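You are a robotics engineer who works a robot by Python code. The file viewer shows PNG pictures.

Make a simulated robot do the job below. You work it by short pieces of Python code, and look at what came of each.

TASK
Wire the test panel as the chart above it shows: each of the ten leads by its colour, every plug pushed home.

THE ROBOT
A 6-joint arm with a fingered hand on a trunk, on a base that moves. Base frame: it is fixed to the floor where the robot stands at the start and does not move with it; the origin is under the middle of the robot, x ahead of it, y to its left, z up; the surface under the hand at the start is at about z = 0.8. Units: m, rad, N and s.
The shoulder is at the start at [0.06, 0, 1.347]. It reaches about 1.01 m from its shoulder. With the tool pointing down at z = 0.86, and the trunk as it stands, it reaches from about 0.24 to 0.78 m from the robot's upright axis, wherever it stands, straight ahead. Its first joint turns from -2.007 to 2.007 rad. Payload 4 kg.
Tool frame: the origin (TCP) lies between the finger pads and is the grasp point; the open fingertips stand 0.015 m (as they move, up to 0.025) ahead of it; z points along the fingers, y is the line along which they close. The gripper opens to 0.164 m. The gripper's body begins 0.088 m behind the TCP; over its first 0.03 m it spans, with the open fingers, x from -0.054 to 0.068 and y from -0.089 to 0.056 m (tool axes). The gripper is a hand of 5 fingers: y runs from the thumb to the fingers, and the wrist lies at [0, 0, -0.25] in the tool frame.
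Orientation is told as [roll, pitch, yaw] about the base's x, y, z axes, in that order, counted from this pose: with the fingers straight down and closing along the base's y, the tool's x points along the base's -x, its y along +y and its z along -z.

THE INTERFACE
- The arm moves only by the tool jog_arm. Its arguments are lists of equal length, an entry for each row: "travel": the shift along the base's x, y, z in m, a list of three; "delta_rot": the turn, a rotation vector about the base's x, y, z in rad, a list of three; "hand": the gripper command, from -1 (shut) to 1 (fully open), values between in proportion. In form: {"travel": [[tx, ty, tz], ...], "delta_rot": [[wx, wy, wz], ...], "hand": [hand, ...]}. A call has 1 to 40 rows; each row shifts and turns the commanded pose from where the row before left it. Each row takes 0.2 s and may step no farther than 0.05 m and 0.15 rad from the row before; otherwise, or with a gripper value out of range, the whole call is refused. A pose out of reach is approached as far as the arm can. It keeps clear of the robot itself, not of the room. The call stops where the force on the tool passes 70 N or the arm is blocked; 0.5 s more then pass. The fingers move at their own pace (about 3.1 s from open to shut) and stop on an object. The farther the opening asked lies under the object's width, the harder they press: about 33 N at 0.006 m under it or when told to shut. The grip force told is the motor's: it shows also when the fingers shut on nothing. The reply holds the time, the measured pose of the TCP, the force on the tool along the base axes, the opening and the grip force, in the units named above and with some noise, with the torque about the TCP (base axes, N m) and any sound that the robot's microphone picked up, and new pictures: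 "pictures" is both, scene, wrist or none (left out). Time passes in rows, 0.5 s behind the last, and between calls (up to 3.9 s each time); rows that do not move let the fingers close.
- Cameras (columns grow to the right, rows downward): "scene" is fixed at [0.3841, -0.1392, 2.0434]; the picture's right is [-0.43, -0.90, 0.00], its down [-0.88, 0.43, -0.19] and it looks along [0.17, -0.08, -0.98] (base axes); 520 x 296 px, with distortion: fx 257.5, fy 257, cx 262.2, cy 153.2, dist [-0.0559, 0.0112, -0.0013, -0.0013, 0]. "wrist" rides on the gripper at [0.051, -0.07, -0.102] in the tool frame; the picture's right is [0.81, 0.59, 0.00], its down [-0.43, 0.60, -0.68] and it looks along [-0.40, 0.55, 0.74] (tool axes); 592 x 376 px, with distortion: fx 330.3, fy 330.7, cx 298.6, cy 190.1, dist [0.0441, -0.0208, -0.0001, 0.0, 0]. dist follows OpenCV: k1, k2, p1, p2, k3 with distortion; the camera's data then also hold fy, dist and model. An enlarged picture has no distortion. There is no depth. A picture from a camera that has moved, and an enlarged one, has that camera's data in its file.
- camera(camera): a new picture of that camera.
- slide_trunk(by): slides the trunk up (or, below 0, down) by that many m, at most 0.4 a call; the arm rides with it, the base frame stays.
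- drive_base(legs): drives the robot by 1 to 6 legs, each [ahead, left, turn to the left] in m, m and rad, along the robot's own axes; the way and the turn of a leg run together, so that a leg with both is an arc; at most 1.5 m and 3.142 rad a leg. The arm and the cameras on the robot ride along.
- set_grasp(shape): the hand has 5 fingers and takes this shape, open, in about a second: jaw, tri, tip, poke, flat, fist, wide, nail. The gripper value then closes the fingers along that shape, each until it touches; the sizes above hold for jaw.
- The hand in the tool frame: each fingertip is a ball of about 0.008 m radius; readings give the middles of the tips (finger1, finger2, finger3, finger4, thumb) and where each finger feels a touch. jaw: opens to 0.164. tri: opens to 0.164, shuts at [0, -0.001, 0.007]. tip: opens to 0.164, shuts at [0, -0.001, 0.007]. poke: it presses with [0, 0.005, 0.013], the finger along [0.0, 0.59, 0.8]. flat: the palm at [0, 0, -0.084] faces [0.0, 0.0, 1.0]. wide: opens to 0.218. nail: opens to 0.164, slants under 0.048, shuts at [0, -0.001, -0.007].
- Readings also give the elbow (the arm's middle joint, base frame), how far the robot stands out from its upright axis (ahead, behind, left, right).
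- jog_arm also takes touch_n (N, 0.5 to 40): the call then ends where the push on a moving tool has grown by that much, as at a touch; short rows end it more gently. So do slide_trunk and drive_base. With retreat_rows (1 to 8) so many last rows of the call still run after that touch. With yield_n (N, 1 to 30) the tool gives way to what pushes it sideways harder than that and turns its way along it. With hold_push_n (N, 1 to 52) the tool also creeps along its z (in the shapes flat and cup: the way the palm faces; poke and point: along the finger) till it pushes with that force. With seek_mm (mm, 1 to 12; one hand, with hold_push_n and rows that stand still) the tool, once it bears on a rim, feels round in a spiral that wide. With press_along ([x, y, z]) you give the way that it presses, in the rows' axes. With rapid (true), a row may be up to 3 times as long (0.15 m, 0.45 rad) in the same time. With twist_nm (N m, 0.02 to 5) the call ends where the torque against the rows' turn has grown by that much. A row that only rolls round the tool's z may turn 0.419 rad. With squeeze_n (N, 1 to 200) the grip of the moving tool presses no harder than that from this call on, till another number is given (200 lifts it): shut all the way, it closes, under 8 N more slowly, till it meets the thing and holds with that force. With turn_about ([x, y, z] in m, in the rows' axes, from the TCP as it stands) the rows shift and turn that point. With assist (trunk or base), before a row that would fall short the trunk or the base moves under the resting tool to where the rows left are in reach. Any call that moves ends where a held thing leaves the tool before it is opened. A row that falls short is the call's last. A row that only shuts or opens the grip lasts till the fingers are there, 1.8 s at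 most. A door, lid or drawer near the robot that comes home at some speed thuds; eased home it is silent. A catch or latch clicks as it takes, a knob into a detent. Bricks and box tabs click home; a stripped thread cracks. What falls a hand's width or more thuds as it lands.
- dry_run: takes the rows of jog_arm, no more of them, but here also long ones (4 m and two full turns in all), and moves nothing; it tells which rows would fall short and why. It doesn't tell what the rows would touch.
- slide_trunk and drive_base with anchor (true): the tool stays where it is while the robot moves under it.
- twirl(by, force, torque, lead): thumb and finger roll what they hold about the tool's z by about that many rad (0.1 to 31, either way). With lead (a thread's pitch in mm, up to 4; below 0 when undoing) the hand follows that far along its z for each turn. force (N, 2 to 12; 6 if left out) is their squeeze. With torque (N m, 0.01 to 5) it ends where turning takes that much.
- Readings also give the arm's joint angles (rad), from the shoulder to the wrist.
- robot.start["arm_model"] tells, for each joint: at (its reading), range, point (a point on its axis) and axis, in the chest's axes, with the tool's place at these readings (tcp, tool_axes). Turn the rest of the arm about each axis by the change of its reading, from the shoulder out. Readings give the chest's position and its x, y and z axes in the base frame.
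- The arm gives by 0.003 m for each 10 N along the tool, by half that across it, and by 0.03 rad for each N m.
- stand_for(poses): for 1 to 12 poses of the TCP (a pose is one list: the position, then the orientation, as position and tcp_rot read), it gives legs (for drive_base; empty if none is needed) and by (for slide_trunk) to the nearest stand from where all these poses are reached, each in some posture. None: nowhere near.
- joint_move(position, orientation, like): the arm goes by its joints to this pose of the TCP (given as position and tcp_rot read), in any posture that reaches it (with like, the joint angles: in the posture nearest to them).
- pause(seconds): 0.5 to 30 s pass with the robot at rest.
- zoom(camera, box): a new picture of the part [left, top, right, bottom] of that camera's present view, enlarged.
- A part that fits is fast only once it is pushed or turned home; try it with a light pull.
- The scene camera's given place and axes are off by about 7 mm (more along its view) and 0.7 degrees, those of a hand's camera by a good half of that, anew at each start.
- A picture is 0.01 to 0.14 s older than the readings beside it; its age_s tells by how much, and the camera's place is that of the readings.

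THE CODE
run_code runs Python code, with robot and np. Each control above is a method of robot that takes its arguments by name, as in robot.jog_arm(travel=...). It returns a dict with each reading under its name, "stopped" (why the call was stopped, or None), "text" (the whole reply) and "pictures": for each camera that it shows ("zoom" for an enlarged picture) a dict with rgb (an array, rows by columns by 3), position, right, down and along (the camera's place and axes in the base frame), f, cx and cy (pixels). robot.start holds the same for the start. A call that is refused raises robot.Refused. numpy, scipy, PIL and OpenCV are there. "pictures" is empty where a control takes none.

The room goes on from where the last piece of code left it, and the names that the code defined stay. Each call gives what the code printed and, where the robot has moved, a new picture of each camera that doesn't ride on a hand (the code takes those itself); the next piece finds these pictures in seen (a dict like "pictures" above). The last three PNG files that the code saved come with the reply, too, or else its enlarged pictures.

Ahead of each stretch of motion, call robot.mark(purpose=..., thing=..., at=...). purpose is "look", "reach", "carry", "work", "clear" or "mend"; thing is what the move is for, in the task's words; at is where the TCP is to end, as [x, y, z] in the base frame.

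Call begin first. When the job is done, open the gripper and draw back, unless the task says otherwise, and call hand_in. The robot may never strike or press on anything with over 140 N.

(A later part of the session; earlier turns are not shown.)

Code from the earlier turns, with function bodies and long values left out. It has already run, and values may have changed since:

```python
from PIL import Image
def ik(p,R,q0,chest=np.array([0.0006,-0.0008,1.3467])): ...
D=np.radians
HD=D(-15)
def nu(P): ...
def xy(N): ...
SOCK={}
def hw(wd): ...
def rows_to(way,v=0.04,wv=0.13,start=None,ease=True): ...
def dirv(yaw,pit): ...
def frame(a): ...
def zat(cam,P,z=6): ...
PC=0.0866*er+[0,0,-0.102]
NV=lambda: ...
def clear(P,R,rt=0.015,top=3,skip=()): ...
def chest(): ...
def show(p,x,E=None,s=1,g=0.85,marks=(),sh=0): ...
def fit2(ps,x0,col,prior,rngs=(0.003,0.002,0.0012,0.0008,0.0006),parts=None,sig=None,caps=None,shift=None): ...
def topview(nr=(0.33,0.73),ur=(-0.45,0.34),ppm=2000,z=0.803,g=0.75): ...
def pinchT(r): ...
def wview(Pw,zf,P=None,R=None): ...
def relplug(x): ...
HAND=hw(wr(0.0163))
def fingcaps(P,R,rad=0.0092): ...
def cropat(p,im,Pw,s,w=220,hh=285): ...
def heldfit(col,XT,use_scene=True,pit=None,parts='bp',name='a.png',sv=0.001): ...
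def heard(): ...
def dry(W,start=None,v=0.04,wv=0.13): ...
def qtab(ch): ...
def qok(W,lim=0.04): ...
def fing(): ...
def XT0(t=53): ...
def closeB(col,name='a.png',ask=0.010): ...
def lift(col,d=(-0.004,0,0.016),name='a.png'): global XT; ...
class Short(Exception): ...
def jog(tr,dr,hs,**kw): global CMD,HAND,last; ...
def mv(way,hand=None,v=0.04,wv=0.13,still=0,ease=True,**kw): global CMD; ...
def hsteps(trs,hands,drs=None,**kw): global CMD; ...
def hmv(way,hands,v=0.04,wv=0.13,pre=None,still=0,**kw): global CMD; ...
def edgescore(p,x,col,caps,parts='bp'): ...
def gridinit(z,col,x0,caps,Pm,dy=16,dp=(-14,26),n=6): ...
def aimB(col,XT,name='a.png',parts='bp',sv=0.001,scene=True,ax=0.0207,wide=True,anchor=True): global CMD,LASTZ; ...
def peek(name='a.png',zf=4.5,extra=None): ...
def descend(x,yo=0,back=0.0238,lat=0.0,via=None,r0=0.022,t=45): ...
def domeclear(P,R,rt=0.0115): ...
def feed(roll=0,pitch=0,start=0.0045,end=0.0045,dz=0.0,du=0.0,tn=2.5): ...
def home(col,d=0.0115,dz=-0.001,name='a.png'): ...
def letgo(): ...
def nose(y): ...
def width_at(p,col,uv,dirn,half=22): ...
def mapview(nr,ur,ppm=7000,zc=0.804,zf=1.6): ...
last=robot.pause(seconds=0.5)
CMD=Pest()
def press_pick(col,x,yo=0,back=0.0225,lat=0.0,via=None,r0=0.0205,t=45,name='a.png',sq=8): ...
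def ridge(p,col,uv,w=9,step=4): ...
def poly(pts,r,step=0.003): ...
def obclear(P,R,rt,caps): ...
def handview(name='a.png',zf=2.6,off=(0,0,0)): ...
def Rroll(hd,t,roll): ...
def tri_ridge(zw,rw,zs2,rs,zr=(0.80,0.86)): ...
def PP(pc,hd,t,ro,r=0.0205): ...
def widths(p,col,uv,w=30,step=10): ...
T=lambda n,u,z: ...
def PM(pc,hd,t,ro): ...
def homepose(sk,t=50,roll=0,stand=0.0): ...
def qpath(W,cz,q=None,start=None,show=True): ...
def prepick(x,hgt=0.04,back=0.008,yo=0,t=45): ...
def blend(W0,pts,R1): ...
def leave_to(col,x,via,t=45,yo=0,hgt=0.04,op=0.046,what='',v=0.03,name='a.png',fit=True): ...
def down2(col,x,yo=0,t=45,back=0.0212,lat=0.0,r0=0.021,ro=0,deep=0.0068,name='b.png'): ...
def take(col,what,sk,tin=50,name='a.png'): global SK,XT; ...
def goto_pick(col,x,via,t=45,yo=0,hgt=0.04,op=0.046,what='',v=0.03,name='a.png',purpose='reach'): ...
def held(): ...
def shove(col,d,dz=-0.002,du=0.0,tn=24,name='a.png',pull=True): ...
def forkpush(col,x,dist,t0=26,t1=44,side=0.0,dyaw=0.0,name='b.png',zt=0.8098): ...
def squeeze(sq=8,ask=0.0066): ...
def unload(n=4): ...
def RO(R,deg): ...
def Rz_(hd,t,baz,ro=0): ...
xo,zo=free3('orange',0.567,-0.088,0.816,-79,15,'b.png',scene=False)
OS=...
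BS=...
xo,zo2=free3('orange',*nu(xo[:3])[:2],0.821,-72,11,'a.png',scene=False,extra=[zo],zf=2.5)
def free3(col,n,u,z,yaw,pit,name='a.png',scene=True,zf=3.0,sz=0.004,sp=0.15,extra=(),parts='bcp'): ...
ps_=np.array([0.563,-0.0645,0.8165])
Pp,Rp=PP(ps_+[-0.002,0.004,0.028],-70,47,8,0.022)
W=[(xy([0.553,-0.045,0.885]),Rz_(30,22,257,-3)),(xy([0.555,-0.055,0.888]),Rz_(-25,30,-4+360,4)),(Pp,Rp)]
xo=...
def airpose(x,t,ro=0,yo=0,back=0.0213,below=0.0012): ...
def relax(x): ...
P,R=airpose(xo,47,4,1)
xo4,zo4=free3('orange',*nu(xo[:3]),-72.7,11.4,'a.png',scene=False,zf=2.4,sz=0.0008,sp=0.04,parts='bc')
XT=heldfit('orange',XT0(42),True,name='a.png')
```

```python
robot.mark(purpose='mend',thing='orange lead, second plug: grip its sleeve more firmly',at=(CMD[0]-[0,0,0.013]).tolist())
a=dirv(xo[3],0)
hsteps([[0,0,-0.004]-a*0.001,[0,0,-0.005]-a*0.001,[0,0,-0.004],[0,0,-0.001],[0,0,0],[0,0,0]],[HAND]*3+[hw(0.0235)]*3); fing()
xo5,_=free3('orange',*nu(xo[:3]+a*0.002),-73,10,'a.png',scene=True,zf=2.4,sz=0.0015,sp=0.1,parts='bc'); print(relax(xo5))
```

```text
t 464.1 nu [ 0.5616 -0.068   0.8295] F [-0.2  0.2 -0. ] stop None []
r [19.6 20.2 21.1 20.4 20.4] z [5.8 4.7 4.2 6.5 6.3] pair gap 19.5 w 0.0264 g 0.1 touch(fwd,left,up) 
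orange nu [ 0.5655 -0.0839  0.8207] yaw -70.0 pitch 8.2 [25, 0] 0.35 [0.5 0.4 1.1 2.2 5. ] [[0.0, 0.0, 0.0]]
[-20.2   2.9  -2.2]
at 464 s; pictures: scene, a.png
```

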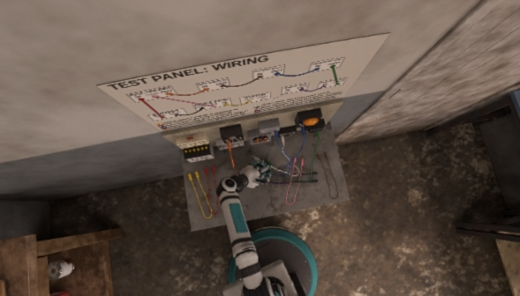

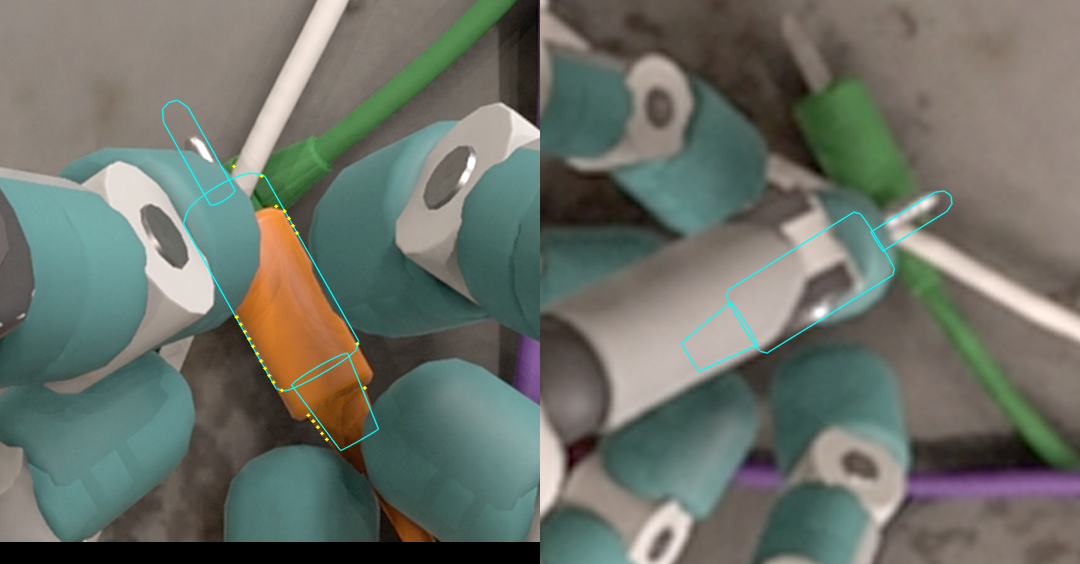

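```python
print(last['text']); a=dirv(xo5[3],0)
for zz,pt in ((0.8185,14),(0.815,20)):
    p0=nu(xo5[:3]-a*0.004); xo6,_=free3('orange',p0[0]+ (0.8207-zz)*0.35,p0[1],zz,-70,pt,'a.png' if zz>0.816 else 'b.png',scene=True,zf=2.4,sz=0.003,sp=0.15,parts='bcp'); print(relax(xo6))
```

```text
time_s: 464.1
position: [0.5271, -0.2048, 0.8298]
tcp_rot: [-0.82, -0.073, 0.069]
contact_force: [-0.5, -0.3, -0.5]
mean force: [-0.14, 0.24, -0.04]
ft_torque: [0.01, -0.05, 0.0]
width: 0.0264
grasp_force: 0.1
shape: jaw
fingertips: [[0.0186, -0.0063, 0.0058], [0.0094, 0.0179, 0.0047], [-0.0101, 0.0185, 0.0042], [-0.0194, -0.0064, 0.0065], [0.0002, -0.0204, 0.0063]]
joint angles: [0.082, 0.276, 0.0, 1.751, -0.923, 1.114, -1.257]
elbow: [0.1229, 0.0058, 1.1408]
joints allow a turn about the tool's z of: [4.189, -1.745]
trunk travel left (down, up): [-0.342, 0.648]
robot x, y, heading: [-0.0741, 0.016, -0.0]
stands out: [0.657, 0.336, 0.308, 0.308]
chest position: [-0.0706, 0.0176, 0.8135]
chest axes: [[1.0, 0.0, -0.0013], [0.0, 1.0, -0.0006], [0.0013, 0.0006, 1.0]]
orange nu [ 0.5657 -0.0801  0.8168] yaw -70.4 pitch 7.1 [41, 17] 0.2 [0.4 0.3 0.8 0.9 2.3] [[-0.1, -0.3, -0.0]]
[-16.2   1.3   0.8]
orange nu [ 0.5659 -0.0802  0.8165] yaw -71.1 pitch 8.6 [39, 16] 0.23 [0.4 0.3 0.8 1.1 2.8] [[0.0, -0.5, 0.0]]
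[-16.3   0.9   1.6]
at 464 s; pictures: a.png, b.png
```

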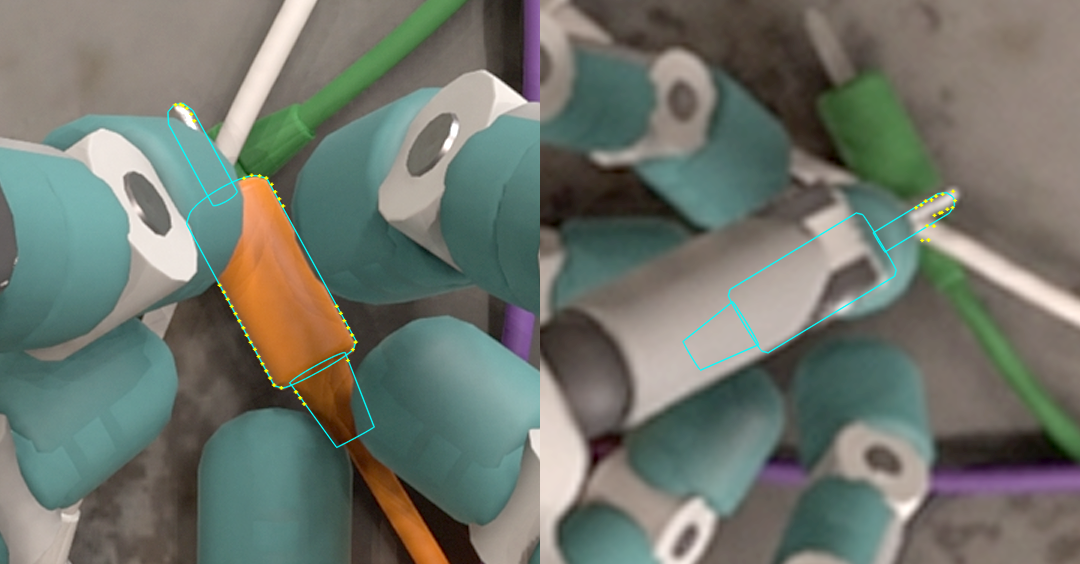

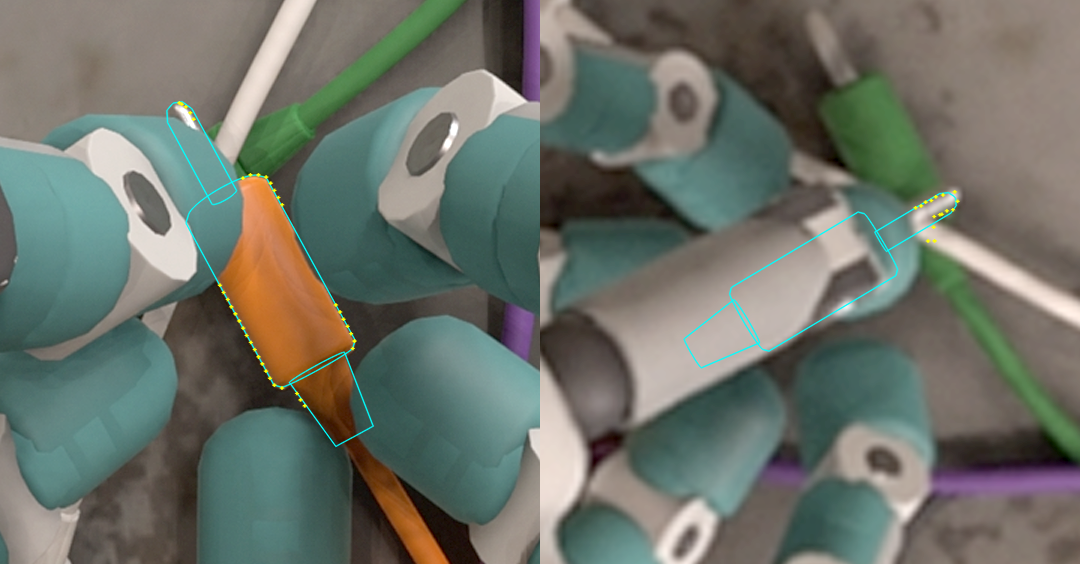

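```python
for i in range(2):
    last=robot.pause(seconds=0.7); print(last['time_s'],last['fingertips'],last['width']); fing()
```

```text
465.0 [[0.0186, -0.0063, 0.0058], [0.0122, 0.0156, 0.0066], [-0.0119, 0.0155, 0.0066], [-0.0194, -0.0064, 0.0065], [0.0002, -0.0204, 0.0063]] 0.0246
r [19.6 19.8 19.5 20.4 20.4] z [5.8 6.6 6.6 6.5 6.3] pair gap 24.1 w 0.0246 g 0.0 touch(fwd,left,up) 
465.7 [[0.0186, -0.0063, 0.0058], [0.0122, 0.0156, 0.0066], [-0.0119, 0.0155, 0.0066], [-0.0194, -0.0064, 0.0065], [0.0002, -0.0204, 0.0063]] 0.0246
r [19.6 19.8 19.5 20.4 20.4] z [5.8 6.6 6.6 6.5 6.3] pair gap 24.1 w 0.0246 g 0.0 touch(fwd,left,up)
at 466 s; pictures: scene
```

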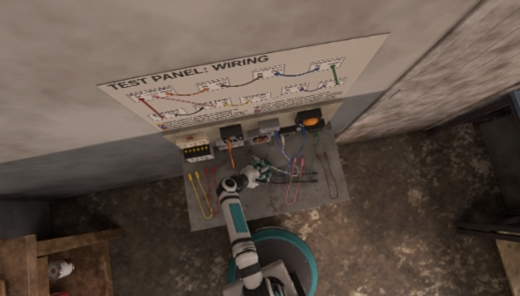

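```python
xo7,_=free3('orange',*nu(xo6[:3]),-70.7,8,'b.png',scene=True,zf=2.4,sz=0.002,sp=0.1,parts='bcp'); print(relax(xo7))
P,R=airpose(xo7,46,2,0,back=0.0198,below=0.0017)
tr,dr,ps=rows_to([(P,R)],0.0025,0.05,start=CMD,ease=False); n=len(tr)
hsteps(tr+[[0,0,0]]*4,[hw(0.0195)]*(n+1)+[hw(0.0095)]*3,dr+[[0,0,0]]*4,squeeze_n=6); fing()
if held():
    SK='fusO'; robot.mark(purpose='carry',thing='orange lead, second plug, to FUSE OUT',at=(SOCK[SK]-NV()*0.05).tolist())
    hsteps([[0,0,0.003],[0,0,0.006],[0,0,0.006]],[HAND]*3); fing(); held()
XT=heldfit('orange',XT0(46),True,name='a.png'); print('in-hand pitch',round(np.degrees(np.arcsin(XT[5])),1))
```

```text
orange nu [ 0.5658 -0.0801  0.8169] yaw -70.1 pitch 6.1 [39, 17] 0.27 [0.4 0.4 0.9 0.8 1.9] [[-0.1, -0.5, 0.0]]
[-16.2   1.4   0.4]
t 468.0 nu [ 0.5601 -0.0651  0.8279] F [-0.1  0.1  0. ] stop None []
r [13.4 14.1 12.7 13.6 12.7] z [6.3 6.9 7.5 7.  7.1] pair gap 17.0 w 0.0093 g 0.1 touch(fwd,left,up) 2:[ 3.9 -5.1 -1.5]
NO HOLD
held: yaw -76.1 pitch -5.0 pinch [-23.1  -1.5  -2.8] [29, 38] 0.71 [0.3 0.4 0.8 0.9 1.8] [-0.  -0.3 -0. ]
in-hand pitch 50.3
at 468 s; pictures: scene, b.png, a.png
```

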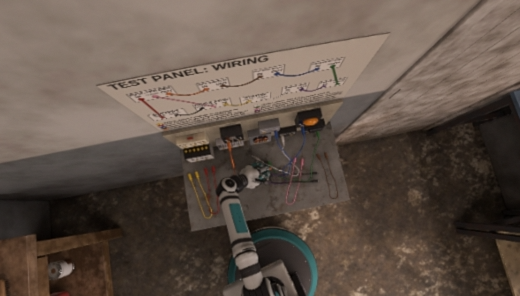

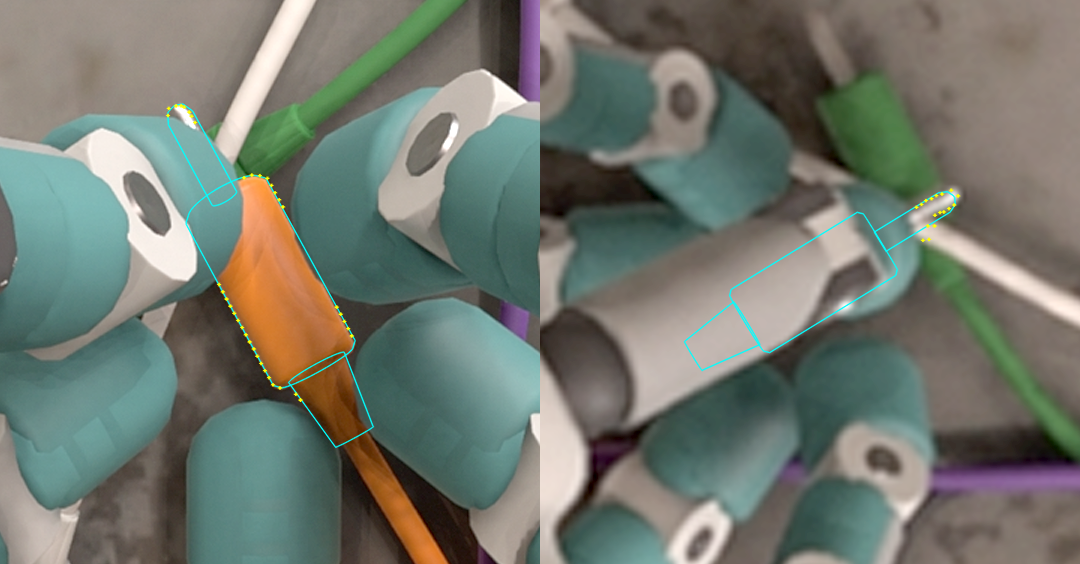

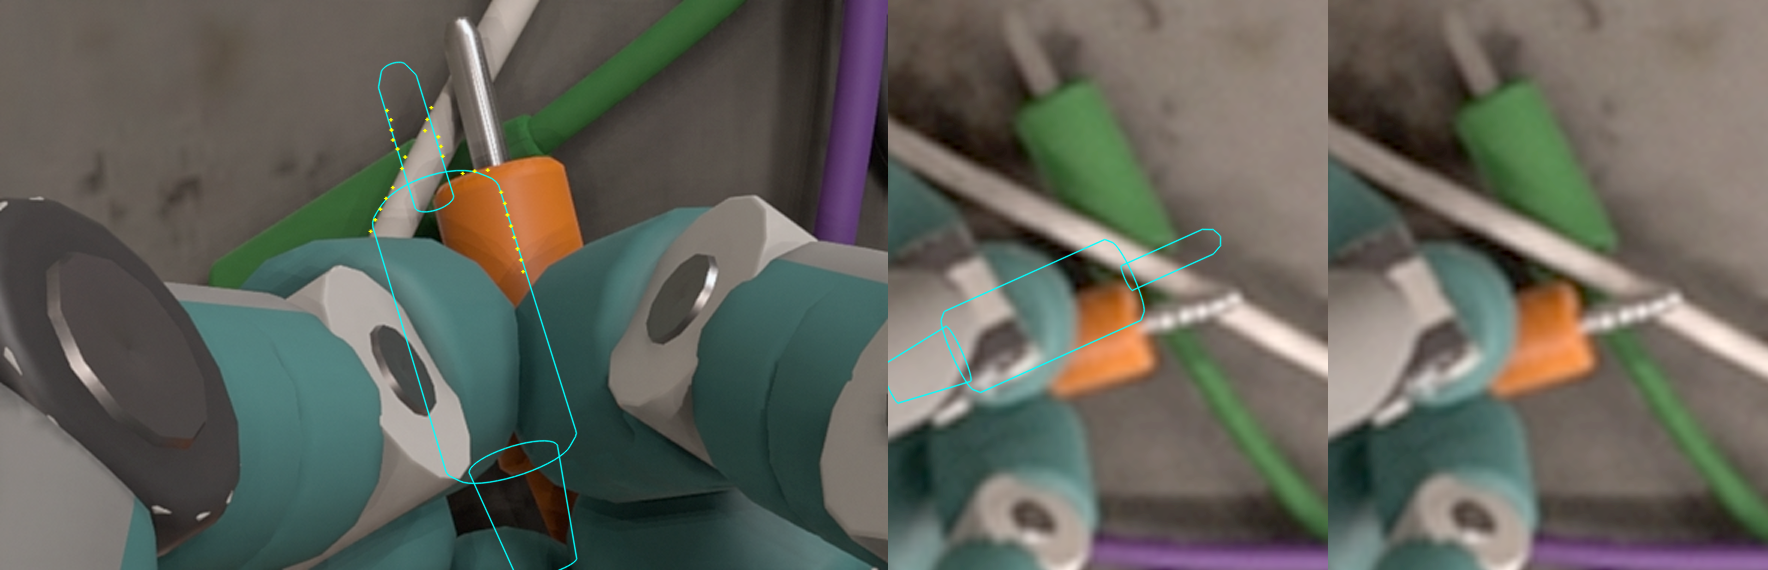

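```python
import inspect
print(last['text'])
Image.fromarray(topview(ppm=1800)).save('t.png')
handview('a.png',2.0)
sc=robot.camera(camera='scene')['pictures']['scene']
Image.fromarray(sc['rgb']).resize((1300,740),Image.BICUBIC).save('s.png')
```

```text
time_s: 468.0
position: [0.526, -0.2018, 0.8288]
tcp_rot: [-0.801, -0.034, 0.1]
contact_force: [-0.5, -0.1, 0.5]
mean force: [-0.04, 0.16, 0.0]
ft_torque: [0.02, 0.01, -0.03]
width: 0.0093
grasp_force: 0.1
shape: jaw
fingertips: [[0.0127, -0.0043, 0.0063], [0.0084, 0.0113, 0.0069], [-0.0085, 0.0094, 0.0075], [-0.013, -0.004, 0.007], [-0.0001, -0.0127, 0.0071]]
touch: [-, [0.0051, 0.0087, 0.011], -, -, -]
joint angles: [0.08, 0.274, 0.0, 1.747, -0.899, 1.115, -1.319]
elbow: [0.122, 0.0061, 1.1452]
joints allow a turn about the tool's z of: [4.189, -1.571]
trunk travel left (down, up): [-0.342, 0.648]
robot x, y, heading: [-0.0741, 0.016, -0.0]
stands out: [0.651, 0.336, 0.308, 0.308]
chest position: [-0.0706, 0.0176, 0.8135]
chest axes: [[1.0, 0.0, -0.0013], [0.0, 1.0, -0.0006], [0.0013, 0.0006, 1.0]]
at 468 s; pictures: t.png, a.png, s.png
```

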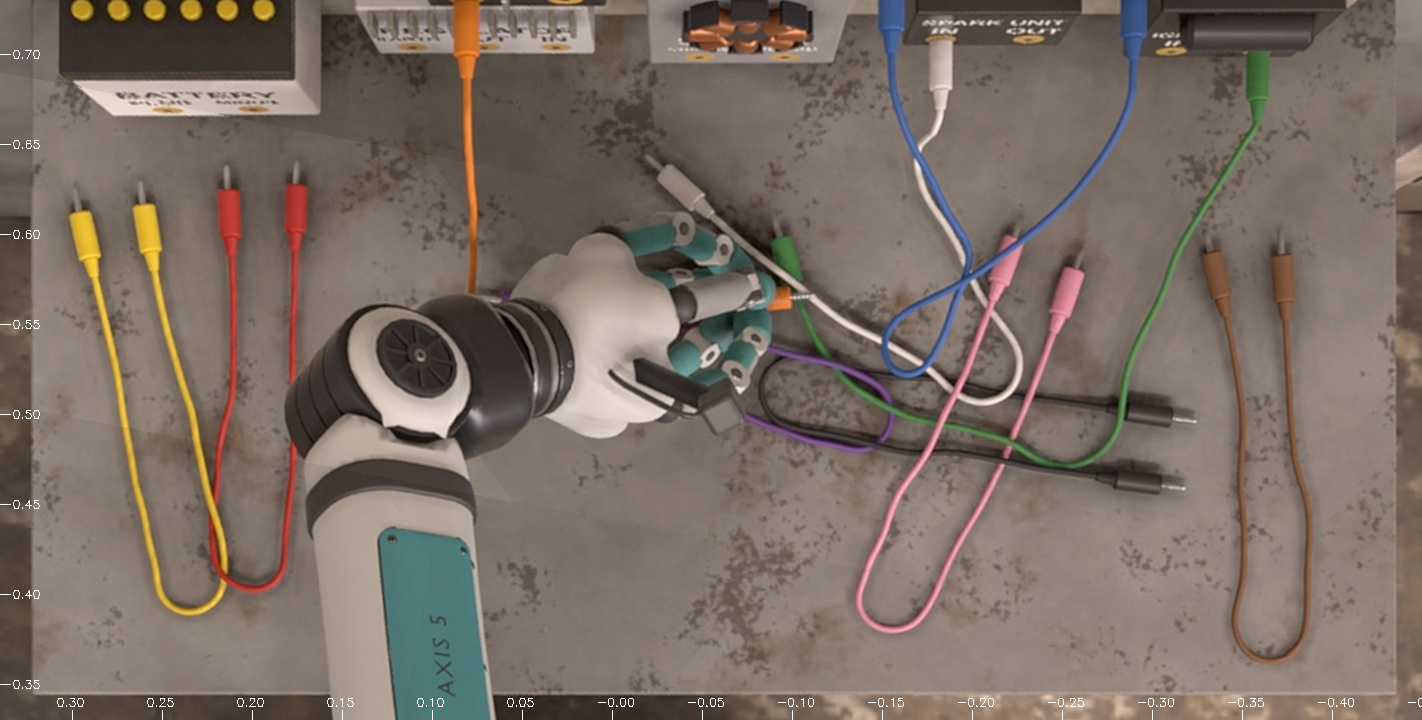

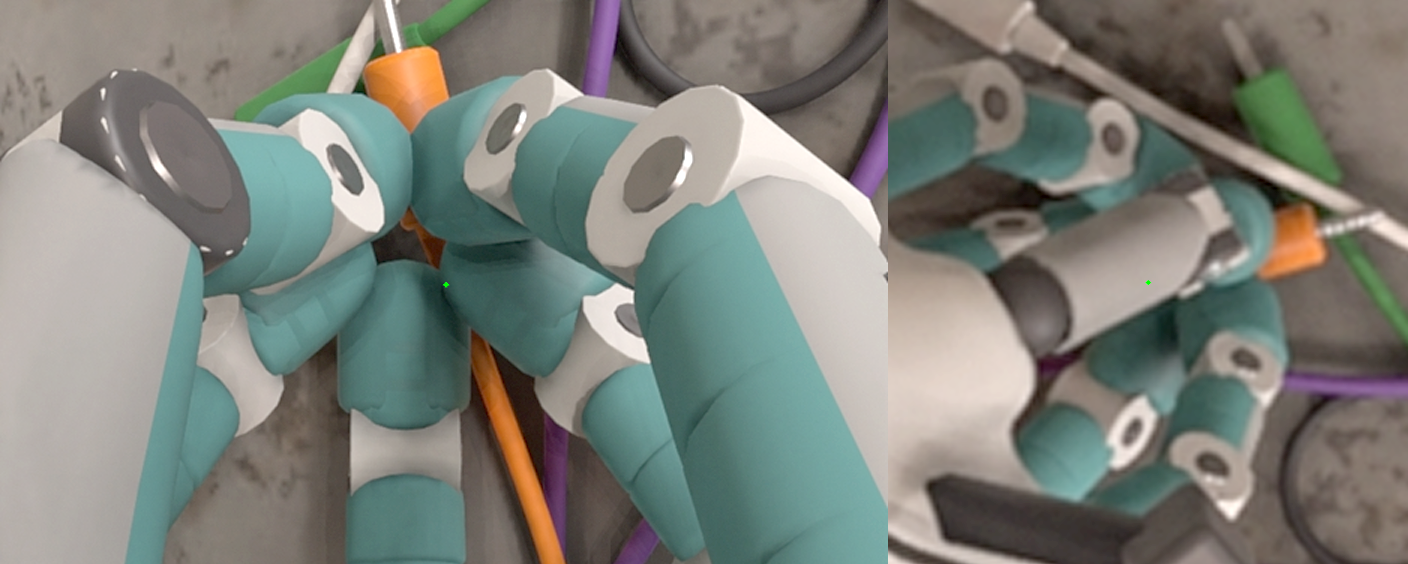

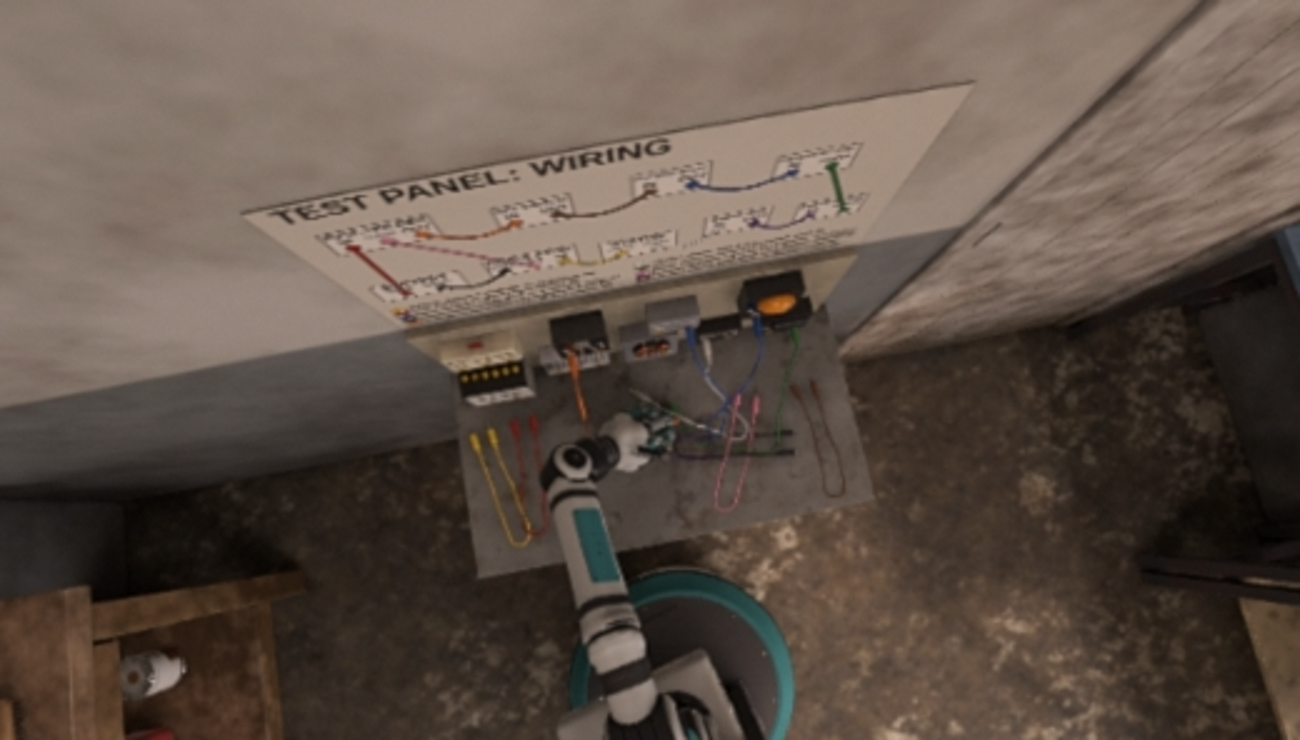

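```python
BAZ=162
q0=np.array(last['joint angles'])
def sol(P,R,c,seeds=None):
    out=[]
    for s in ([0,0.3,0,1.7,0,-0.5,1.2],[0,0.3,0,1.7,-1,1.1,-2.5],[0,0.3,0,1.7,2.2,-1.1,0.6],[0,0.3,0,1.7,1,-1.1,2.5],[0,0.3,0,1.7,-2,1.1,-0.6]):
        q,e=ik(P,R,np.array(s,float),c); q=(q+np.pi)%(2*np.pi)-np.pi
        if e<1e-4 and not any(np.abs(q-o).max()<0.05 for o in out): out.append(q)
    return [np.round(o,2).tolist() for o in out]
for hd,pc in ((-85,[0.56,-0.065,0.81]),(-70,[0.56,-0.065,0.81]),(0,[0.657,0.162,1.016]),(-96,[0.5,-0.277,0.81])):
    P,R=PP(np.array(pc),hd,44,0)
    for dy in (0,0.15,0.3):
        for cz in (0.72,0.81,0.95):
            c=chest().copy(); c[2]=cz; c[:2]+=xy([0,dy,0])[:2]
            print(hd,dy,cz,sol(P,R,c))
BAZ=90
```

```text
-85 0 0.72 [[0.1, 0.37, 0.0, 1.37, 2.37, -1.49, 0.48], [0.1, 0.37, 0.0, 1.37, -0.77, 1.49, -2.66]]
-85 0 0.81 [[0.1, 0.41, 0.0, 1.53, 2.35, -1.35, 0.62], [0.1, 0.41, 0.0, 1.53, -0.79, 1.35, -2.52]]
-85 0 0.95 [[0.1, 0.58, 0.0, 1.66, 2.28, -1.15, 0.85], [0.1, 0.58, 0.0, 1.66, -0.86, 1.15, -2.29]]
-85 0.15 0.72 [[0.36, 0.36, 0.0, 1.39, 2.36, -1.31, 0.29], [0.36, 0.36, 0.0, 1.39, -0.78, 1.31, -2.85]]
-85 0.15 0.81 [[0.36, 0.4, 0.0, 1.55, 2.31, -1.17, 0.45], [0.36, 0.4, 0.0, 1.55, -0.83, 1.17, -2.69]]
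-85 0.15 0.95 [[0.36, 0.57, 0.0, 1.67, 2.18, -0.98, 0.71], [0.36, 0.57, 0.0, 1.67, -0.96, 0.98, -2.44]]
-85 0.3 0.72 [[0.62, 0.47, 0.0, 1.23, 2.4, -1.17, 0.07], [0.62, 0.47, 0.0, 1.23, -0.75, 1.17, -3.08]]
-85 0.3 0.81 [[0.62, 0.51, 0.0, 1.39, 2.32, -1.02, 0.23], [0.62, 0.51, 0.0, 1.39, -0.82, 1.02, -2.91]]
-85 0.3 0.95 [[0.62, 0.66, 0.0, 1.52, 2.16, -0.85, 0.5], [0.62, 0.66, 0.0, 1.52, -0.98, 0.85, -2.64]]
-70 0 0.72 [[0.1, 0.24, 0.0, 1.55, 2.35, -1.28, 0.32], [0.1, 0.24, 0.0, 1.55, -0.79, 1.28, -2.82]]
-70 0 0.81 [[0.1, 0.29, 0.0, 1.7, 2.29, -1.13, 0.48], [0.1, 0.29, 0.0, 1.7, -0.85, 1.13, -2.66]]
-70 0 0.95 [[0.1, 0.48, 0.0, 1.82, 2.15, -0.95, 0.76], [0.1, 0.48, 0.0, 1.82, -0.99, 0.95, -2.38]]
-70 0.15 0.72 [[0.39, 0.24, 0.0, 1.55, 2.37, -1.08, 0.11], [0.39, 0.24, 0.0, 1.55, -0.77, 1.08, -3.04]]
-70 0.15 0.81 [[0.39, 0.29, 0.0, 1.7, 2.28, -0.94, 0.29], [0.39, 0.29, 0.0, 1.7, -0.87, 0.94, -2.86]]
-70 0.15 0.95 [[0.39, 0.47, 0.0, 1.82, 2.05, -0.76, 0.62], [0.39, 0.47, 0.0, 1.82, -1.09, 0.76, -2.52]]
-70 0.3 0.72 [[0.66, 0.36, 0.0, 1.39, 2.46, -0.94, -0.16], [0.66, 0.36, 0.0, 1.39, -0.68, 0.94, 2.98]]
-70 0.3 0.81 [[0.66, 0.4, 0.0, 1.55, 2.34, -0.78, 0.02], [0.66, 0.4, 0.0, 1.55, -0.8, 0.78, -3.12]]
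-70 0.3 0.95 [[0.66, 0.57, 0.0, 1.67, 2.06, -0.61, 0.39], [0.66, 0.57, 0.0, 1.67, -1.08, 0.61, -2.75]]
0 0 0.72 [[-0.03, 0.36, 0.0, 0.86, -0.21, 1.18, 2.17], [-0.03, 0.36, 0.0, 0.86, 2.93, -1.18, -0.97]]
0 0 0.81 [[-0.03, 0.26, 0.0, 1.24, -0.25, 0.92, 2.24], [-0.03, 0.26, 0.0, 1.24, 2.89, -0.92, -0.9]]
0 0 0.95 [[-0.03, 0.26, 0.0, 1.58, 2.78, -0.59, -0.75], [-0.03, 0.26, 0.0, 1.58, -0.36, 0.59, 2.39]]
0 0.15 0.72 [[0.26, 0.28, 0.0, 0.98, 0.0, 1.12, 1.88], [0.26, 0.28, 0.0, 0.98, -3.14, -1.12, -1.26]]
0 0.15 0.81 [[0.26, 0.19, 0.0, 1.32, 0.01, 0.86, 1.88], [0.26, 0.19, 0.0, 1.32, -3.14, -0.86, -1.26]]
0 0.15 0.95 [[0.26, 0.2, 0.0, 1.66, 0.01, 0.52, 1.87], [0.26, 0.2, 0.0, 1.66, -3.13, -0.52, -1.27]]
0 0.3 0.72 [[0.54, 0.37, 0.0, 0.85, 0.22, 1.19, 1.59], [0.54, 0.37, 0.0, 0.85, -2.92, -1.19, -1.55]]
0 0.3 0.81 [[0.54, 0.26, 0.0, 1.23, 0.25, 0.92, 1.51], [0.54, 0.26, 0.0, 1.23, -2.89, -0.92, -1.63]]
0 0.3 0.95 [[0.54, 0.26, 0.0, 1.58, 0.37, 0.59, 1.36], [0.54, 0.26, 0.0, 1.58, -2.77, -0.59, -1.78]]
-96 0 0.72 [[0.48, 0.31, 0.0, 1.46, 2.36, -1.35, 0.36], [0.48, 0.31, 0.0, 1.46, -0.79, 1.35, -2.78]]
-96 0 0.81 [[0.48, 0.36, 0.0, 1.61, 2.31, -1.2, 0.51], [0.48, 0.36, 0.0, 1.61, -0.83, 1.2, -2.63]]
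-96 0 0.95 [[0.48, 0.53, 0.0, 1.74, 2.2, -1.01, 0.77], [0.48, 0.53, 0.0, 1.74, -0.95, 1.01, -2.37]]
-96 0.15 0.72 [[0.73, 0.47, 0.0, 1.23, 2.38, -1.22, 0.13], [0.73, 0.47, 0.0, 1.23, -0.76, 1.22, -3.01]]
-96 0.15 0.81 [[0.73, 0.51, 0.0, 1.4, 2.32, -1.08, 0.29], [0.73, 0.51, 0.0, 1.39, -0.82, 1.08, -2.85]]
-96 0.15 0.95 [[0.73, 0.66, 0.0, 1.52, 2.17, -0.9, 0.55], [0.73, 0.66, 0.0, 1.52, -0.97, 0.9, -2.59]]
-96 0.3 0.72 [[0.93, 0.81, 0.0, 0.68, 2.48, -1.25, -0.17], [0.93, 0.81, 0.0, 0.68, -0.66, 1.25, 2.97]]
-96 0.3 0.81 [[0.93, 0.78, 0.0, 0.95, 2.41, -1.06, -0.0], [0.93, 0.78, 0.0, 0.95, -0.73, 1.06, 3.14]]
-96 0.3 0.95 [[0.93, 0.89, 0.0, 1.11, 2.27, -0.87, 0.24], [0.93, 0.89, 0.0, 1.11, -0.87, 0.87, -2.9]]
at 468 s; pictures: none, as the robot has not moved
```

```python
BAZ=162
def sol1(P,R,c,s=[0,0.3,0,1.7,-1,1.1,-2.5]):
    q,e=ik(P,R,np.array(s,float),c); return np.round(q,2).tolist(),round(e,4)
for sk in ('fusO','regE','bat-'):
  for cz in (0.8135,0.9,1.0):
    c=chest().copy(); c[2]=cz
    for ro in (-8,30,45,60,75):
        P,R=homepose(sk,50,ro); 
        print(sk,cz,ro,sol1(P,R,c),'wrist u',round(nu(P-R[:,2]*0.25)[1],3),clear(P,R,0.0135,1))
BAZ=90
```

```text
fusO 0.8135 -8 ([-0.09, 0.2, 0.0, 1.39, -0.5, 0.8, -3.91], np.float64(0.0)) wrist u 0.186 [(8.0, 'fus', 'f1.0')]
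fusO 0.8135 30 ([0.13, 0.12, 0.0, 1.54, 0.43, 0.57, -4.27], np.float64(0.0)) wrist u 0.076 [(8.0, 'fus', 'f1.0')]
fusO 0.8135 45 ([0.2, 0.11, 0.0, 1.61, 7.18, 0.56, -10.81], np.float64(0.0)) wrist u 0.04 [(8.0, 'fus', 'f1.0')]
fusO 0.8135 60 ([0.26, 0.12, 0.0, 1.69, -1.8, -0.61, -1.62], np.float64(0.0)) wrist u 0.013 [(8.0, 'fus', 'f1.0')]
fusO 0.8135 75 ([0.29, 0.14, 0.0, 1.77, -1.44, -0.72, -1.78], np.float64(0.0)) wrist u -0.005 [(8.0, 'fus', 'f1.0')]
fusO 0.9 -8 ([-0.09, 0.2, 0.0, 1.59, -0.63, 0.62, -3.74], np.float64(0.0)) wrist u 0.186 [(8.0, 'fus', 'f1.0')]
fusO 0.9 30 ([0.13, 0.14, 0.0, 1.72, 0.63, 0.39, -4.5], np.float64(0.0)) wrist u 0.076 [(8.0, 'fus', 'f1.0')]
fusO 0.9 45 ([0.2, 0.15, 0.0, 1.78, -1.92, -0.46, -1.76], np.float64(0.0)) wrist u 0.04 [(8.0, 'fus', 'f1.0')]
fusO 0.9 60 ([0.26, 0.18, 0.0, 1.84, -1.5, -0.6, -1.99], np.float64(0.0)) wrist u 0.013 [(8.0, 'fus', 'f1.0')]
fusO 0.9 75 ([0.29, 0.22, 0.0, 1.89, -1.22, -0.77, -2.08], np.float64(0.0)) wrist u -0.005 [(8.0, 'fus', 'f1.0')]
fusO 1.0 -8 ([-0.09, 0.27, 0.0, 1.76, -0.91, 0.45, -3.42], np.float64(0.0)) wrist u 0.186 [(8.0, 'fus', 'f1.0')]
fusO 1.0 30 ([0.12, 0.23, 0.0, 1.87, -1.91, -0.24, -1.99], np.float64(0.0)) wrist u 0.076 [(8.0, 'fus', 'f1.0')]
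fusO 1.0 45 ([0.2, 0.25, 0.0, 1.91, -1.41, -0.43, -2.32], np.float64(0.0)) wrist u 0.04 [(8.0, 'fus', 'f1.0')]
fusO 1.0 60 ([0.26, 0.3, 0.0, 1.95, -1.18, -0.65, -2.38], np.float64(0.0)) wrist u 0.013 [(8.0, 'fus', 'f1.0')]
fusO 1.0 75 ([0.29, 0.37, 0.0, 1.97, -1.02, -0.87, -2.36], np.float64(0.0)) wrist u -0.005 [(8.0, 'fus', 'f1.0')]
regE 0.8135 -8 ([0.02, 0.2, 0.0, 1.77, -0.71, 0.41, -3.68], np.float64(0.0)) wrist u 0.129 [(-0.7, 'fins', 'f1.1')]
regE 0.8135 30 ([0.24, 0.19, 0.0, 1.84, -2.03, -0.36, -1.92], np.float64(0.0)) wrist u 0.018 [(1.1, 'fins', 'f1.1')]
regE 0.8135 45 ([0.32, 0.22, 0.0, 1.88, -1.62, -0.53, -2.16], np.float64(0.0)) wrist u -0.018 [(3.4, 'plug_keyI', 'cam')]
regE 0.8135 60 ([0.37, 0.27, 0.0, 1.9, -1.37, -0.72, -2.23], np.float64(0.0)) wrist u -0.045 [(8.0, 'reg', 'f1.0')]
regE 0.8135 75 ([0.41, 0.34, 0.0, 1.93, -1.19, -0.91, -2.23], np.float64(0.0)) wrist u -0.062 [(8.0, 'reg', 'f1.0')]
regE 0.9 -8 ([0.02, 0.3, 0.0, 1.87, -1.16, 0.29, -3.21], np.float64(0.0)) wrist u 0.129 [(-0.7, 'fins', 'f1.1')]
regE 0.9 30 ([0.24, 0.3, 0.0, 1.94, -1.46, -0.32, -2.52], np.float64(0.0)) wrist u 0.018 [(1.1, 'fins', 'f1.1')]
regE 0.9 45 ([0.32, 0.35, 0.0, 1.95, -1.29, -0.55, -2.54], np.float64(0.0)) wrist u -0.018 [(3.4, 'plug_keyI', 'cam')]
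regE 0.9 60 ([0.37, 0.41, 0.0, 1.96, -1.17, -0.78, -2.5], np.float64(0.0)) wrist u -0.045 [(8.0, 'reg', 'f1.0')]
regE 0.9 75 ([0.41, 0.5, 0.0, 1.96, -1.07, -0.99, -2.43], np.float64(0.0)) wrist u -0.062 [(8.0, 'reg', 'f1.0')]
regE 1.0 -8 ([0.02, 0.46, 0.0, 1.93, -1.92, 0.28, -2.42], np.float64(0.0)) wrist u 0.129 [(-0.7, 'fins', 'f1.1')]
regE 1.0 30 ([0.24, 0.48, 0.0, 1.98, -0.92, -0.41, -3.1], np.float64(0.0)) wrist u 0.018 [(1.1, 'fins', 'f1.1')]
regE 1.0 45 ([0.32, 0.54, 0.0, 1.97, -1.0, -0.64, -2.89], np.float64(0.0)) wrist u -0.018 [(3.4, 'plug_keyI', 'cam')]
regE 1.0 60 ([0.37, 0.62, 0.0, 1.95, -1.0, -0.87, -2.74], np.float64(0.0)) wrist u -0.045 [(8.0, 'reg', 'f1.0')]
regE 1.0 75 ([0.41, 0.72, 0.0, 1.92, -0.97, -1.09, -2.62], np.float64(0.0)) wrist u -0.062 [(8.0, 'reg', 'f1.0')]
bat- 0.8135 -8 ([-0.17, 0.21, 0.0, 1.79, -0.92, 0.51, -3.37], np.float64(0.0)) wrist u 0.216 [(8.0, 'bat', 'f1.0')]
bat- 0.8135 30 ([0.05, 0.15, 0.0, 1.93, -2.06, -0.19, -1.79], np.float64(0.0)) wrist u 0.105 [(8.0, 'bat', 'f1.0')]
bat- 0.8135 45 ([0.13, 0.17, 0.0, 1.98, -1.39, -0.37, -2.3], np.float64(0.0)) wrist u 0.069 [(8.0, 'bat', 'f1.0')]
bat- 0.8135 60 ([0.19, 0.21, 0.0, 2.03, -1.13, -0.6, -2.4], np.float64(0.0)) wrist u 0.042 [(8.0, 'bat', 'f1.0')]
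bat- 0.8135 75 ([0.23, 0.28, 0.0, 2.06, -0.96, -0.83, -2.39], np.float64(0.0)) wrist u 0.025 [(1.5, 'table', 'f2.2')]
bat- 0.9 -8 ([-0.17, 0.32, 0.0, 1.89, -1.27, 0.42, -2.97], np.float64(0.0)) wrist u 0.216 [(8.0, 'bat', 'f1.0')]
bat- 0.9 30 ([0.05, 0.27, 0.0, 2.02, -0.96, -0.2, -2.91], np.float64(0.0)) wrist u 0.105 [(8.0, 'bat', 'f1.0')]
bat- 0.9 45 ([0.13, 0.31, 0.0, 2.05, -0.95, -0.46, -2.78], np.float64(0.0)) wrist u 0.069 [(8.0, 'bat', 'f1.0')]
bat- 0.9 60 ([0.19, 0.37, 0.0, 2.07, -0.9, -0.71, -2.68], np.float64(0.0)) wrist u 0.042 [(8.0, 'bat', 'f1.0')]
bat- 0.9 75 ([0.23, 0.46, 0.0, 2.08, -0.83, -0.95, -2.59], np.float64(0.0)) wrist u 0.025 [(1.5, 'table', 'f2.2')]
bat- 1.0 -8 ([-0.17, 0.49, 0.0, 1.93, -1.77, 0.41, -2.43], np.float64(0.0)) wrist u 0.216 [(8.0, 'bat', 'f1.0')]
bat- 1.0 30 ([0.05, 0.47, 0.0, 2.05, -0.46, -0.38, -3.43], np.float64(0.0)) wrist u 0.105 [(8.0, 'bat', 'f1.0')]
bat- 1.0 45 ([0.13, 0.52, 0.0, 2.06, -0.68, -0.61, -3.1], np.float64(0.0)) wrist u 0.069 [(8.0, 'bat', 'f1.0')]
bat- 1.0 60 ([0.19, 0.6, 0.0, 2.06, -0.74, -0.85, -2.9], np.float64(0.0)) wrist u 0.042 [(8.0, 'bat', 'f1.0')]
bat- 1.0 75 ([0.23, 0.7, 0.0, 2.03, -0.75, -1.09, -2.75], np.float64(0.0)) wrist u 0.025 [(1.5, 'table', 'f2.2')]
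at 468 s; pictures: none, as the robot has not moved
```

```python
BAZ=162
for sk in ('fusO','regE','bat-'):
  for cz in (0.8135,0.9,1.0,1.1):
    c=chest().copy(); c[2]=cz
    for ro in (-20,-35,-50,-65):
        P,R=homepose(sk,50,ro); 
        print(sk,cz,ro,sol1(P,R,c)[0],'wrist',np.round(nu(P-R[:,2]*0.25),3),'cam',np.round(nu(P+R@PC),3),clear(P,R,0.0135,1))
BAZ=90
```

```text
fusO 0.8135 -20 [-0.15, 0.23, 0.0, 1.36, -0.71, 0.89, -3.89] wrist [0.466 0.221 1.178] cam [0.625 0.255 1.122] [(8.0, 'fus', 'f1.0')]
fusO 0.8135 -35 [-0.22, 0.28, 0.0, 1.35, -0.94, 1.0, -3.89] wrist [0.466 0.261 1.157] cam [0.625 0.279 1.094] [(8.0, 'fus', 'f1.0')]
fusO 0.8135 -50 [-0.27, 0.33, 0.0, 1.36, -1.15, 1.09, -3.92] wrist [0.466 0.294 1.127] cam [0.625 0.295 1.061] [(8.0, 'fus', 'f1.0')]
fusO 0.8135 -65 [-0.31, 0.37, 0.0, 1.39, -1.35, 1.18, -3.96] wrist [0.466 0.319 1.089] cam [0.625 0.302 1.025] [(8.0, 'fus', 'f1.0')]
fusO 0.9 -20 [-0.15, 0.24, 0.0, 1.56, -0.85, 0.74, -3.69] wrist [0.466 0.221 1.178] cam [0.625 0.255 1.122] [(8.0, 'fus', 'f1.0')]
fusO 0.9 -35 [-0.22, 0.3, 0.0, 1.54, -1.07, 0.88, -3.68] wrist [0.466 0.261 1.157] cam [0.625 0.279 1.094] [(8.0, 'fus', 'f1.0')]
fusO 0.9 -50 [-0.27, 0.36, 0.0, 1.53, -1.26, 1.02, -3.7] wrist [0.466 0.294 1.127] cam [0.625 0.295 1.061] [(8.0, 'fus', 'f1.0')]
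fusO 0.9 -65 [-0.31, 0.42, 0.0, 1.53, -1.43, 1.14, -3.75] wrist [0.466 0.319 1.089] cam [0.625 0.302 1.025] [(8.0, 'fus', 'f1.0')]
fusO 1.0 -20 [-0.15, 0.31, 0.0, 1.72, -1.09, 0.6, -3.38] wrist [0.466 0.221 1.178] cam [0.625 0.255 1.122] [(8.0, 'fus', 'f1.0')]
fusO 1.0 -35 [-0.22, 0.38, 0.0, 1.68, -1.25, 0.79, -3.4] wrist [0.466 0.261 1.157] cam [0.625 0.279 1.094] [(8.0, 'fus', 'f1.0')]
fusO 1.0 -50 [-0.28, 0.45, 0.0, 1.65, -1.4, 0.97, -3.45] wrist [0.466 0.294 1.127] cam [0.625 0.295 1.061] [(8.0, 'fus', 'f1.0')]
fusO 1.0 -65 [-0.31, 0.53, 0.0, 1.63, -1.53, 1.12, -3.52] wrist [0.466 0.319 1.089] cam [0.625 0.302 1.025] [(8.0, 'fus', 'f1.0')]
fusO 1.1 -20 [-0.15, 0.44, 0.0, 1.81, -1.41, 0.54, -3.0] wrist [0.466 0.221 1.178] cam [0.625 0.255 1.122] [(8.0, 'fus', 'f1.0')]
fusO 1.1 -35 [-0.22, 0.51, 0.0, 1.76, -1.47, 0.75, -3.1] wrist [0.466 0.261 1.157] cam [0.625 0.279 1.094] [(8.0, 'fus', 'f1.0')]
fusO 1.1 -50 [-0.28, 0.6, 0.0, 1.71, -1.54, 0.95, -3.21] wrist [0.466 0.294 1.127] cam [0.625 0.295 1.061] [(8.0, 'fus', 'f1.0')]
fusO 1.1 -65 [-0.31, 0.69, 0.0, 1.66, -1.62, 1.13, -3.31] wrist [0.466 0.319 1.089] cam [0.625 0.302 1.025] [(8.0, 'fus', 'f1.0')]
regE 0.8135 -20 [-0.05, 0.24, 0.0, 1.75, -0.99, 0.55, -3.55] wrist [0.468 0.164 1.02 ] cam [0.627 0.197 0.964] [(0.6, 'fins', 'f1.1')]
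regE 0.8135 -35 [-0.12, 0.29, 0.0, 1.73, -1.23, 0.72, -3.5] wrist [0.468 0.203 1.   ] cam [0.627 0.221 0.937] [(-1.1, 'bat', 'f1.2')]
regE 0.8135 -50 [-0.18, 0.36, 0.0, 1.72, -1.41, 0.89, -3.5] wrist [0.468 0.237 0.969] cam [0.627 0.238 0.904] [(-11.2, 'bat', 'f1.2')]
regE 0.8135 -65 [-0.22, 0.43, 0.0, 1.72, -1.57, 1.05, -3.54] wrist [0.468 0.261 0.931] cam [0.627 0.245 0.868] [(-11.2, 'bat', 'f1.2')]
regE 0.9 -20 [-0.05, 0.33, 0.0, 1.85, -1.32, 0.47, -3.17] wrist [0.468 0.164 1.02 ] cam [0.627 0.197 0.964] [(0.6, 'fins', 'f1.1')]
regE 0.9 -35 [-0.12, 0.4, 0.0, 1.82, -1.45, 0.68, -3.21] wrist [0.468 0.203 1.   ] cam [0.627 0.221 0.937] [(-1.1, 'bat', 'f1.2')]
regE 0.9 -50 [-0.18, 0.47, 0.0, 1.79, -1.56, 0.87, -3.27] wrist [0.468 0.237 0.969] cam [0.627 0.238 0.904] [(-11.2, 'bat', 'f1.2')]
regE 0.9 -65 [-0.22, 0.56, 0.0, 1.76, -1.67, 1.06, -3.34] wrist [0.468 0.261 0.931] cam [0.627 0.245 0.868] [(-11.2, 'bat', 'f1.2')]
regE 1.0 -20 [-0.05, 0.5, 0.0, 1.9, -1.76, 0.46, -2.69] wrist [0.468 0.164 1.02 ] cam [0.627 0.197 0.964] [(0.6, 'fins', 'f1.1')]
regE 1.0 -35 [-0.12, 0.57, 0.0, 1.85, -1.71, 0.68, -2.88] wrist [0.468 0.203 1.   ] cam [0.627 0.221 0.937] [(-1.1, 'bat', 'f1.2')]
regE 1.0 -50 [-0.18, 0.65, 0.0, 1.8, -1.72, 0.89, -3.02] wrist [0.468 0.237 0.969] cam [0.627 0.238 0.904] [(-11.2, 'bat', 'f1.2')]
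regE 1.0 -65 [-0.22, 0.75, 0.0, 1.75, -1.77, 1.08, -3.14] wrist [0.468 0.261 0.931] cam [0.627 0.245 0.868] [(-11.2, 'bat', 'f1.2')]
regE 1.1 -20 [-0.05, 0.71, 0.0, 1.88, -2.09, 0.52, -2.32] wrist [0.468 0.164 1.02 ] cam [0.627 0.197 0.964] [(0.6, 'fins', 'f1.1')]
regE 1.1 -35 [-0.12, 0.78, 0.0, 1.82, -1.91, 0.72, -2.61] wrist [0.468 0.203 1.   ] cam [0.627 0.221 0.937] [(-1.1, 'bat', 'f1.2')]
regE 1.1 -50 [-0.18, 0.87, 0.0, 1.74, -1.84, 0.92, -2.82] wrist [0.468 0.237 0.969] cam [0.627 0.238 0.904] [(-11.2, 'bat', 'f1.2')]
regE 1.1 -65 [-0.22, 0.97, 0.0, 1.66, -1.84, 1.12, -2.99] wrist [0.468 0.261 0.931] cam [0.627 0.245 0.868] [(-11.2, 'bat', 'f1.2')]
bat- 0.8135 -20 [-0.23, 0.26, 0.0, 1.75, -1.07, 0.67, -3.36] wrist [0.438 0.251 1.006] cam [0.597 0.284 0.95 ] [(8.0, 'bat', 'f1.0')]
bat- 0.8135 -35 [-0.3, 0.34, 0.0, 1.71, -1.22, 0.86, -3.4] wrist [0.438 0.291 0.986] cam [0.597 0.308 0.923] [(8.0, 'bat', 'f1.0')]
bat- 0.8135 -50 [-0.35, 0.42, 0.0, 1.67, -1.35, 1.03, -3.46] wrist [0.438 0.324 0.955] cam [0.597 0.325 0.89 ] [(8.0, 'bat', 'f1.0')]
bat- 0.8135 -65 [-0.38, 0.5, 0.0, 1.65, -1.48, 1.18, -3.53] wrist [0.438 0.348 0.917] cam [0.597 0.332 0.854] [(8.0, 'bat', 'f1.0')]
bat- 0.9 -20 [-0.23, 0.37, 0.0, 1.84, -1.32, 0.6, -3.05] wrist [0.438 0.251 1.006] cam [0.597 0.284 0.95 ] [(8.0, 'bat', 'f1.0')]
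bat- 0.9 -35 [-0.3, 0.45, 0.0, 1.78, -1.38, 0.81, -3.15] wrist [0.438 0.291 0.986] cam [0.597 0.308 0.923] [(8.0, 'bat', 'f1.0')]
bat- 0.9 -50 [-0.35, 0.53, 0.0, 1.73, -1.46, 1.0, -3.25] wrist [0.438 0.324 0.955] cam [0.597 0.325 0.89 ] [(8.0, 'bat', 'f1.0')]
bat- 0.9 -65 [-0.38, 0.63, 0.0, 1.69, -1.55, 1.18, -3.35] wrist [0.438 0.348 0.917] cam [0.597 0.332 0.854] [(8.0, 'bat', 'f1.0')]
bat- 1.0 -20 [-0.23, 0.54, 0.0, 1.88, -1.63, 0.58, -2.68] wrist [0.438 0.251 1.006] cam [0.597 0.284 0.95 ] [(8.0, 'bat', 'f1.0')]
bat- 1.0 -35 [-0.3, 0.62, 0.0, 1.81, -1.58, 0.79, -2.88] wrist [0.438 0.291 0.986] cam [0.597 0.308 0.923] [(8.0, 'bat', 'f1.0')]
bat- 1.0 -50 [-0.35, 0.71, 0.0, 1.73, -1.58, 0.99, -3.03] wrist [0.438 0.324 0.955] cam [0.597 0.325 0.89 ] [(8.0, 'bat', 'f1.0')]
bat- 1.0 -65 [-0.38, 0.82, 0.0, 1.66, -1.62, 1.18, -3.17] wrist [0.438 0.348 0.917] cam [0.597 0.332 0.854] [(8.0, 'bat', 'f1.0')]
bat- 1.1 -20 [-0.23, 0.75, 0.0, 1.85, -1.89, 0.62, -2.36] wrist [0.438 0.251 1.006] cam [0.597 0.284 0.95 ] [(8.0, 'bat', 'f1.0')]
bat- 1.1 -35 [-0.3, 0.83, 0.0, 1.76, -1.74, 0.81, -2.65] wrist [0.438 0.291 0.986] cam [0.597 0.308 0.923] [(8.0, 'bat', 'f1.0')]
bat- 1.1 -50 [-0.35, 0.93, 0.0, 1.67, -1.68, 1.0, -2.86] wrist [0.438 0.324 0.955] cam [0.597 0.325 0.89 ] [(8.0, 'bat', 'f1.0')]
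bat- 1.1 -65 [-0.38, 1.04, 0.0, 1.57, -1.67, 1.19, -3.04] wrist [0.438 0.348 0.917] cam [0.597 0.332 0.854] [(8.0, 'bat', 'f1.0')]
at 468 s; pictures: none, as the robot has not moved
```

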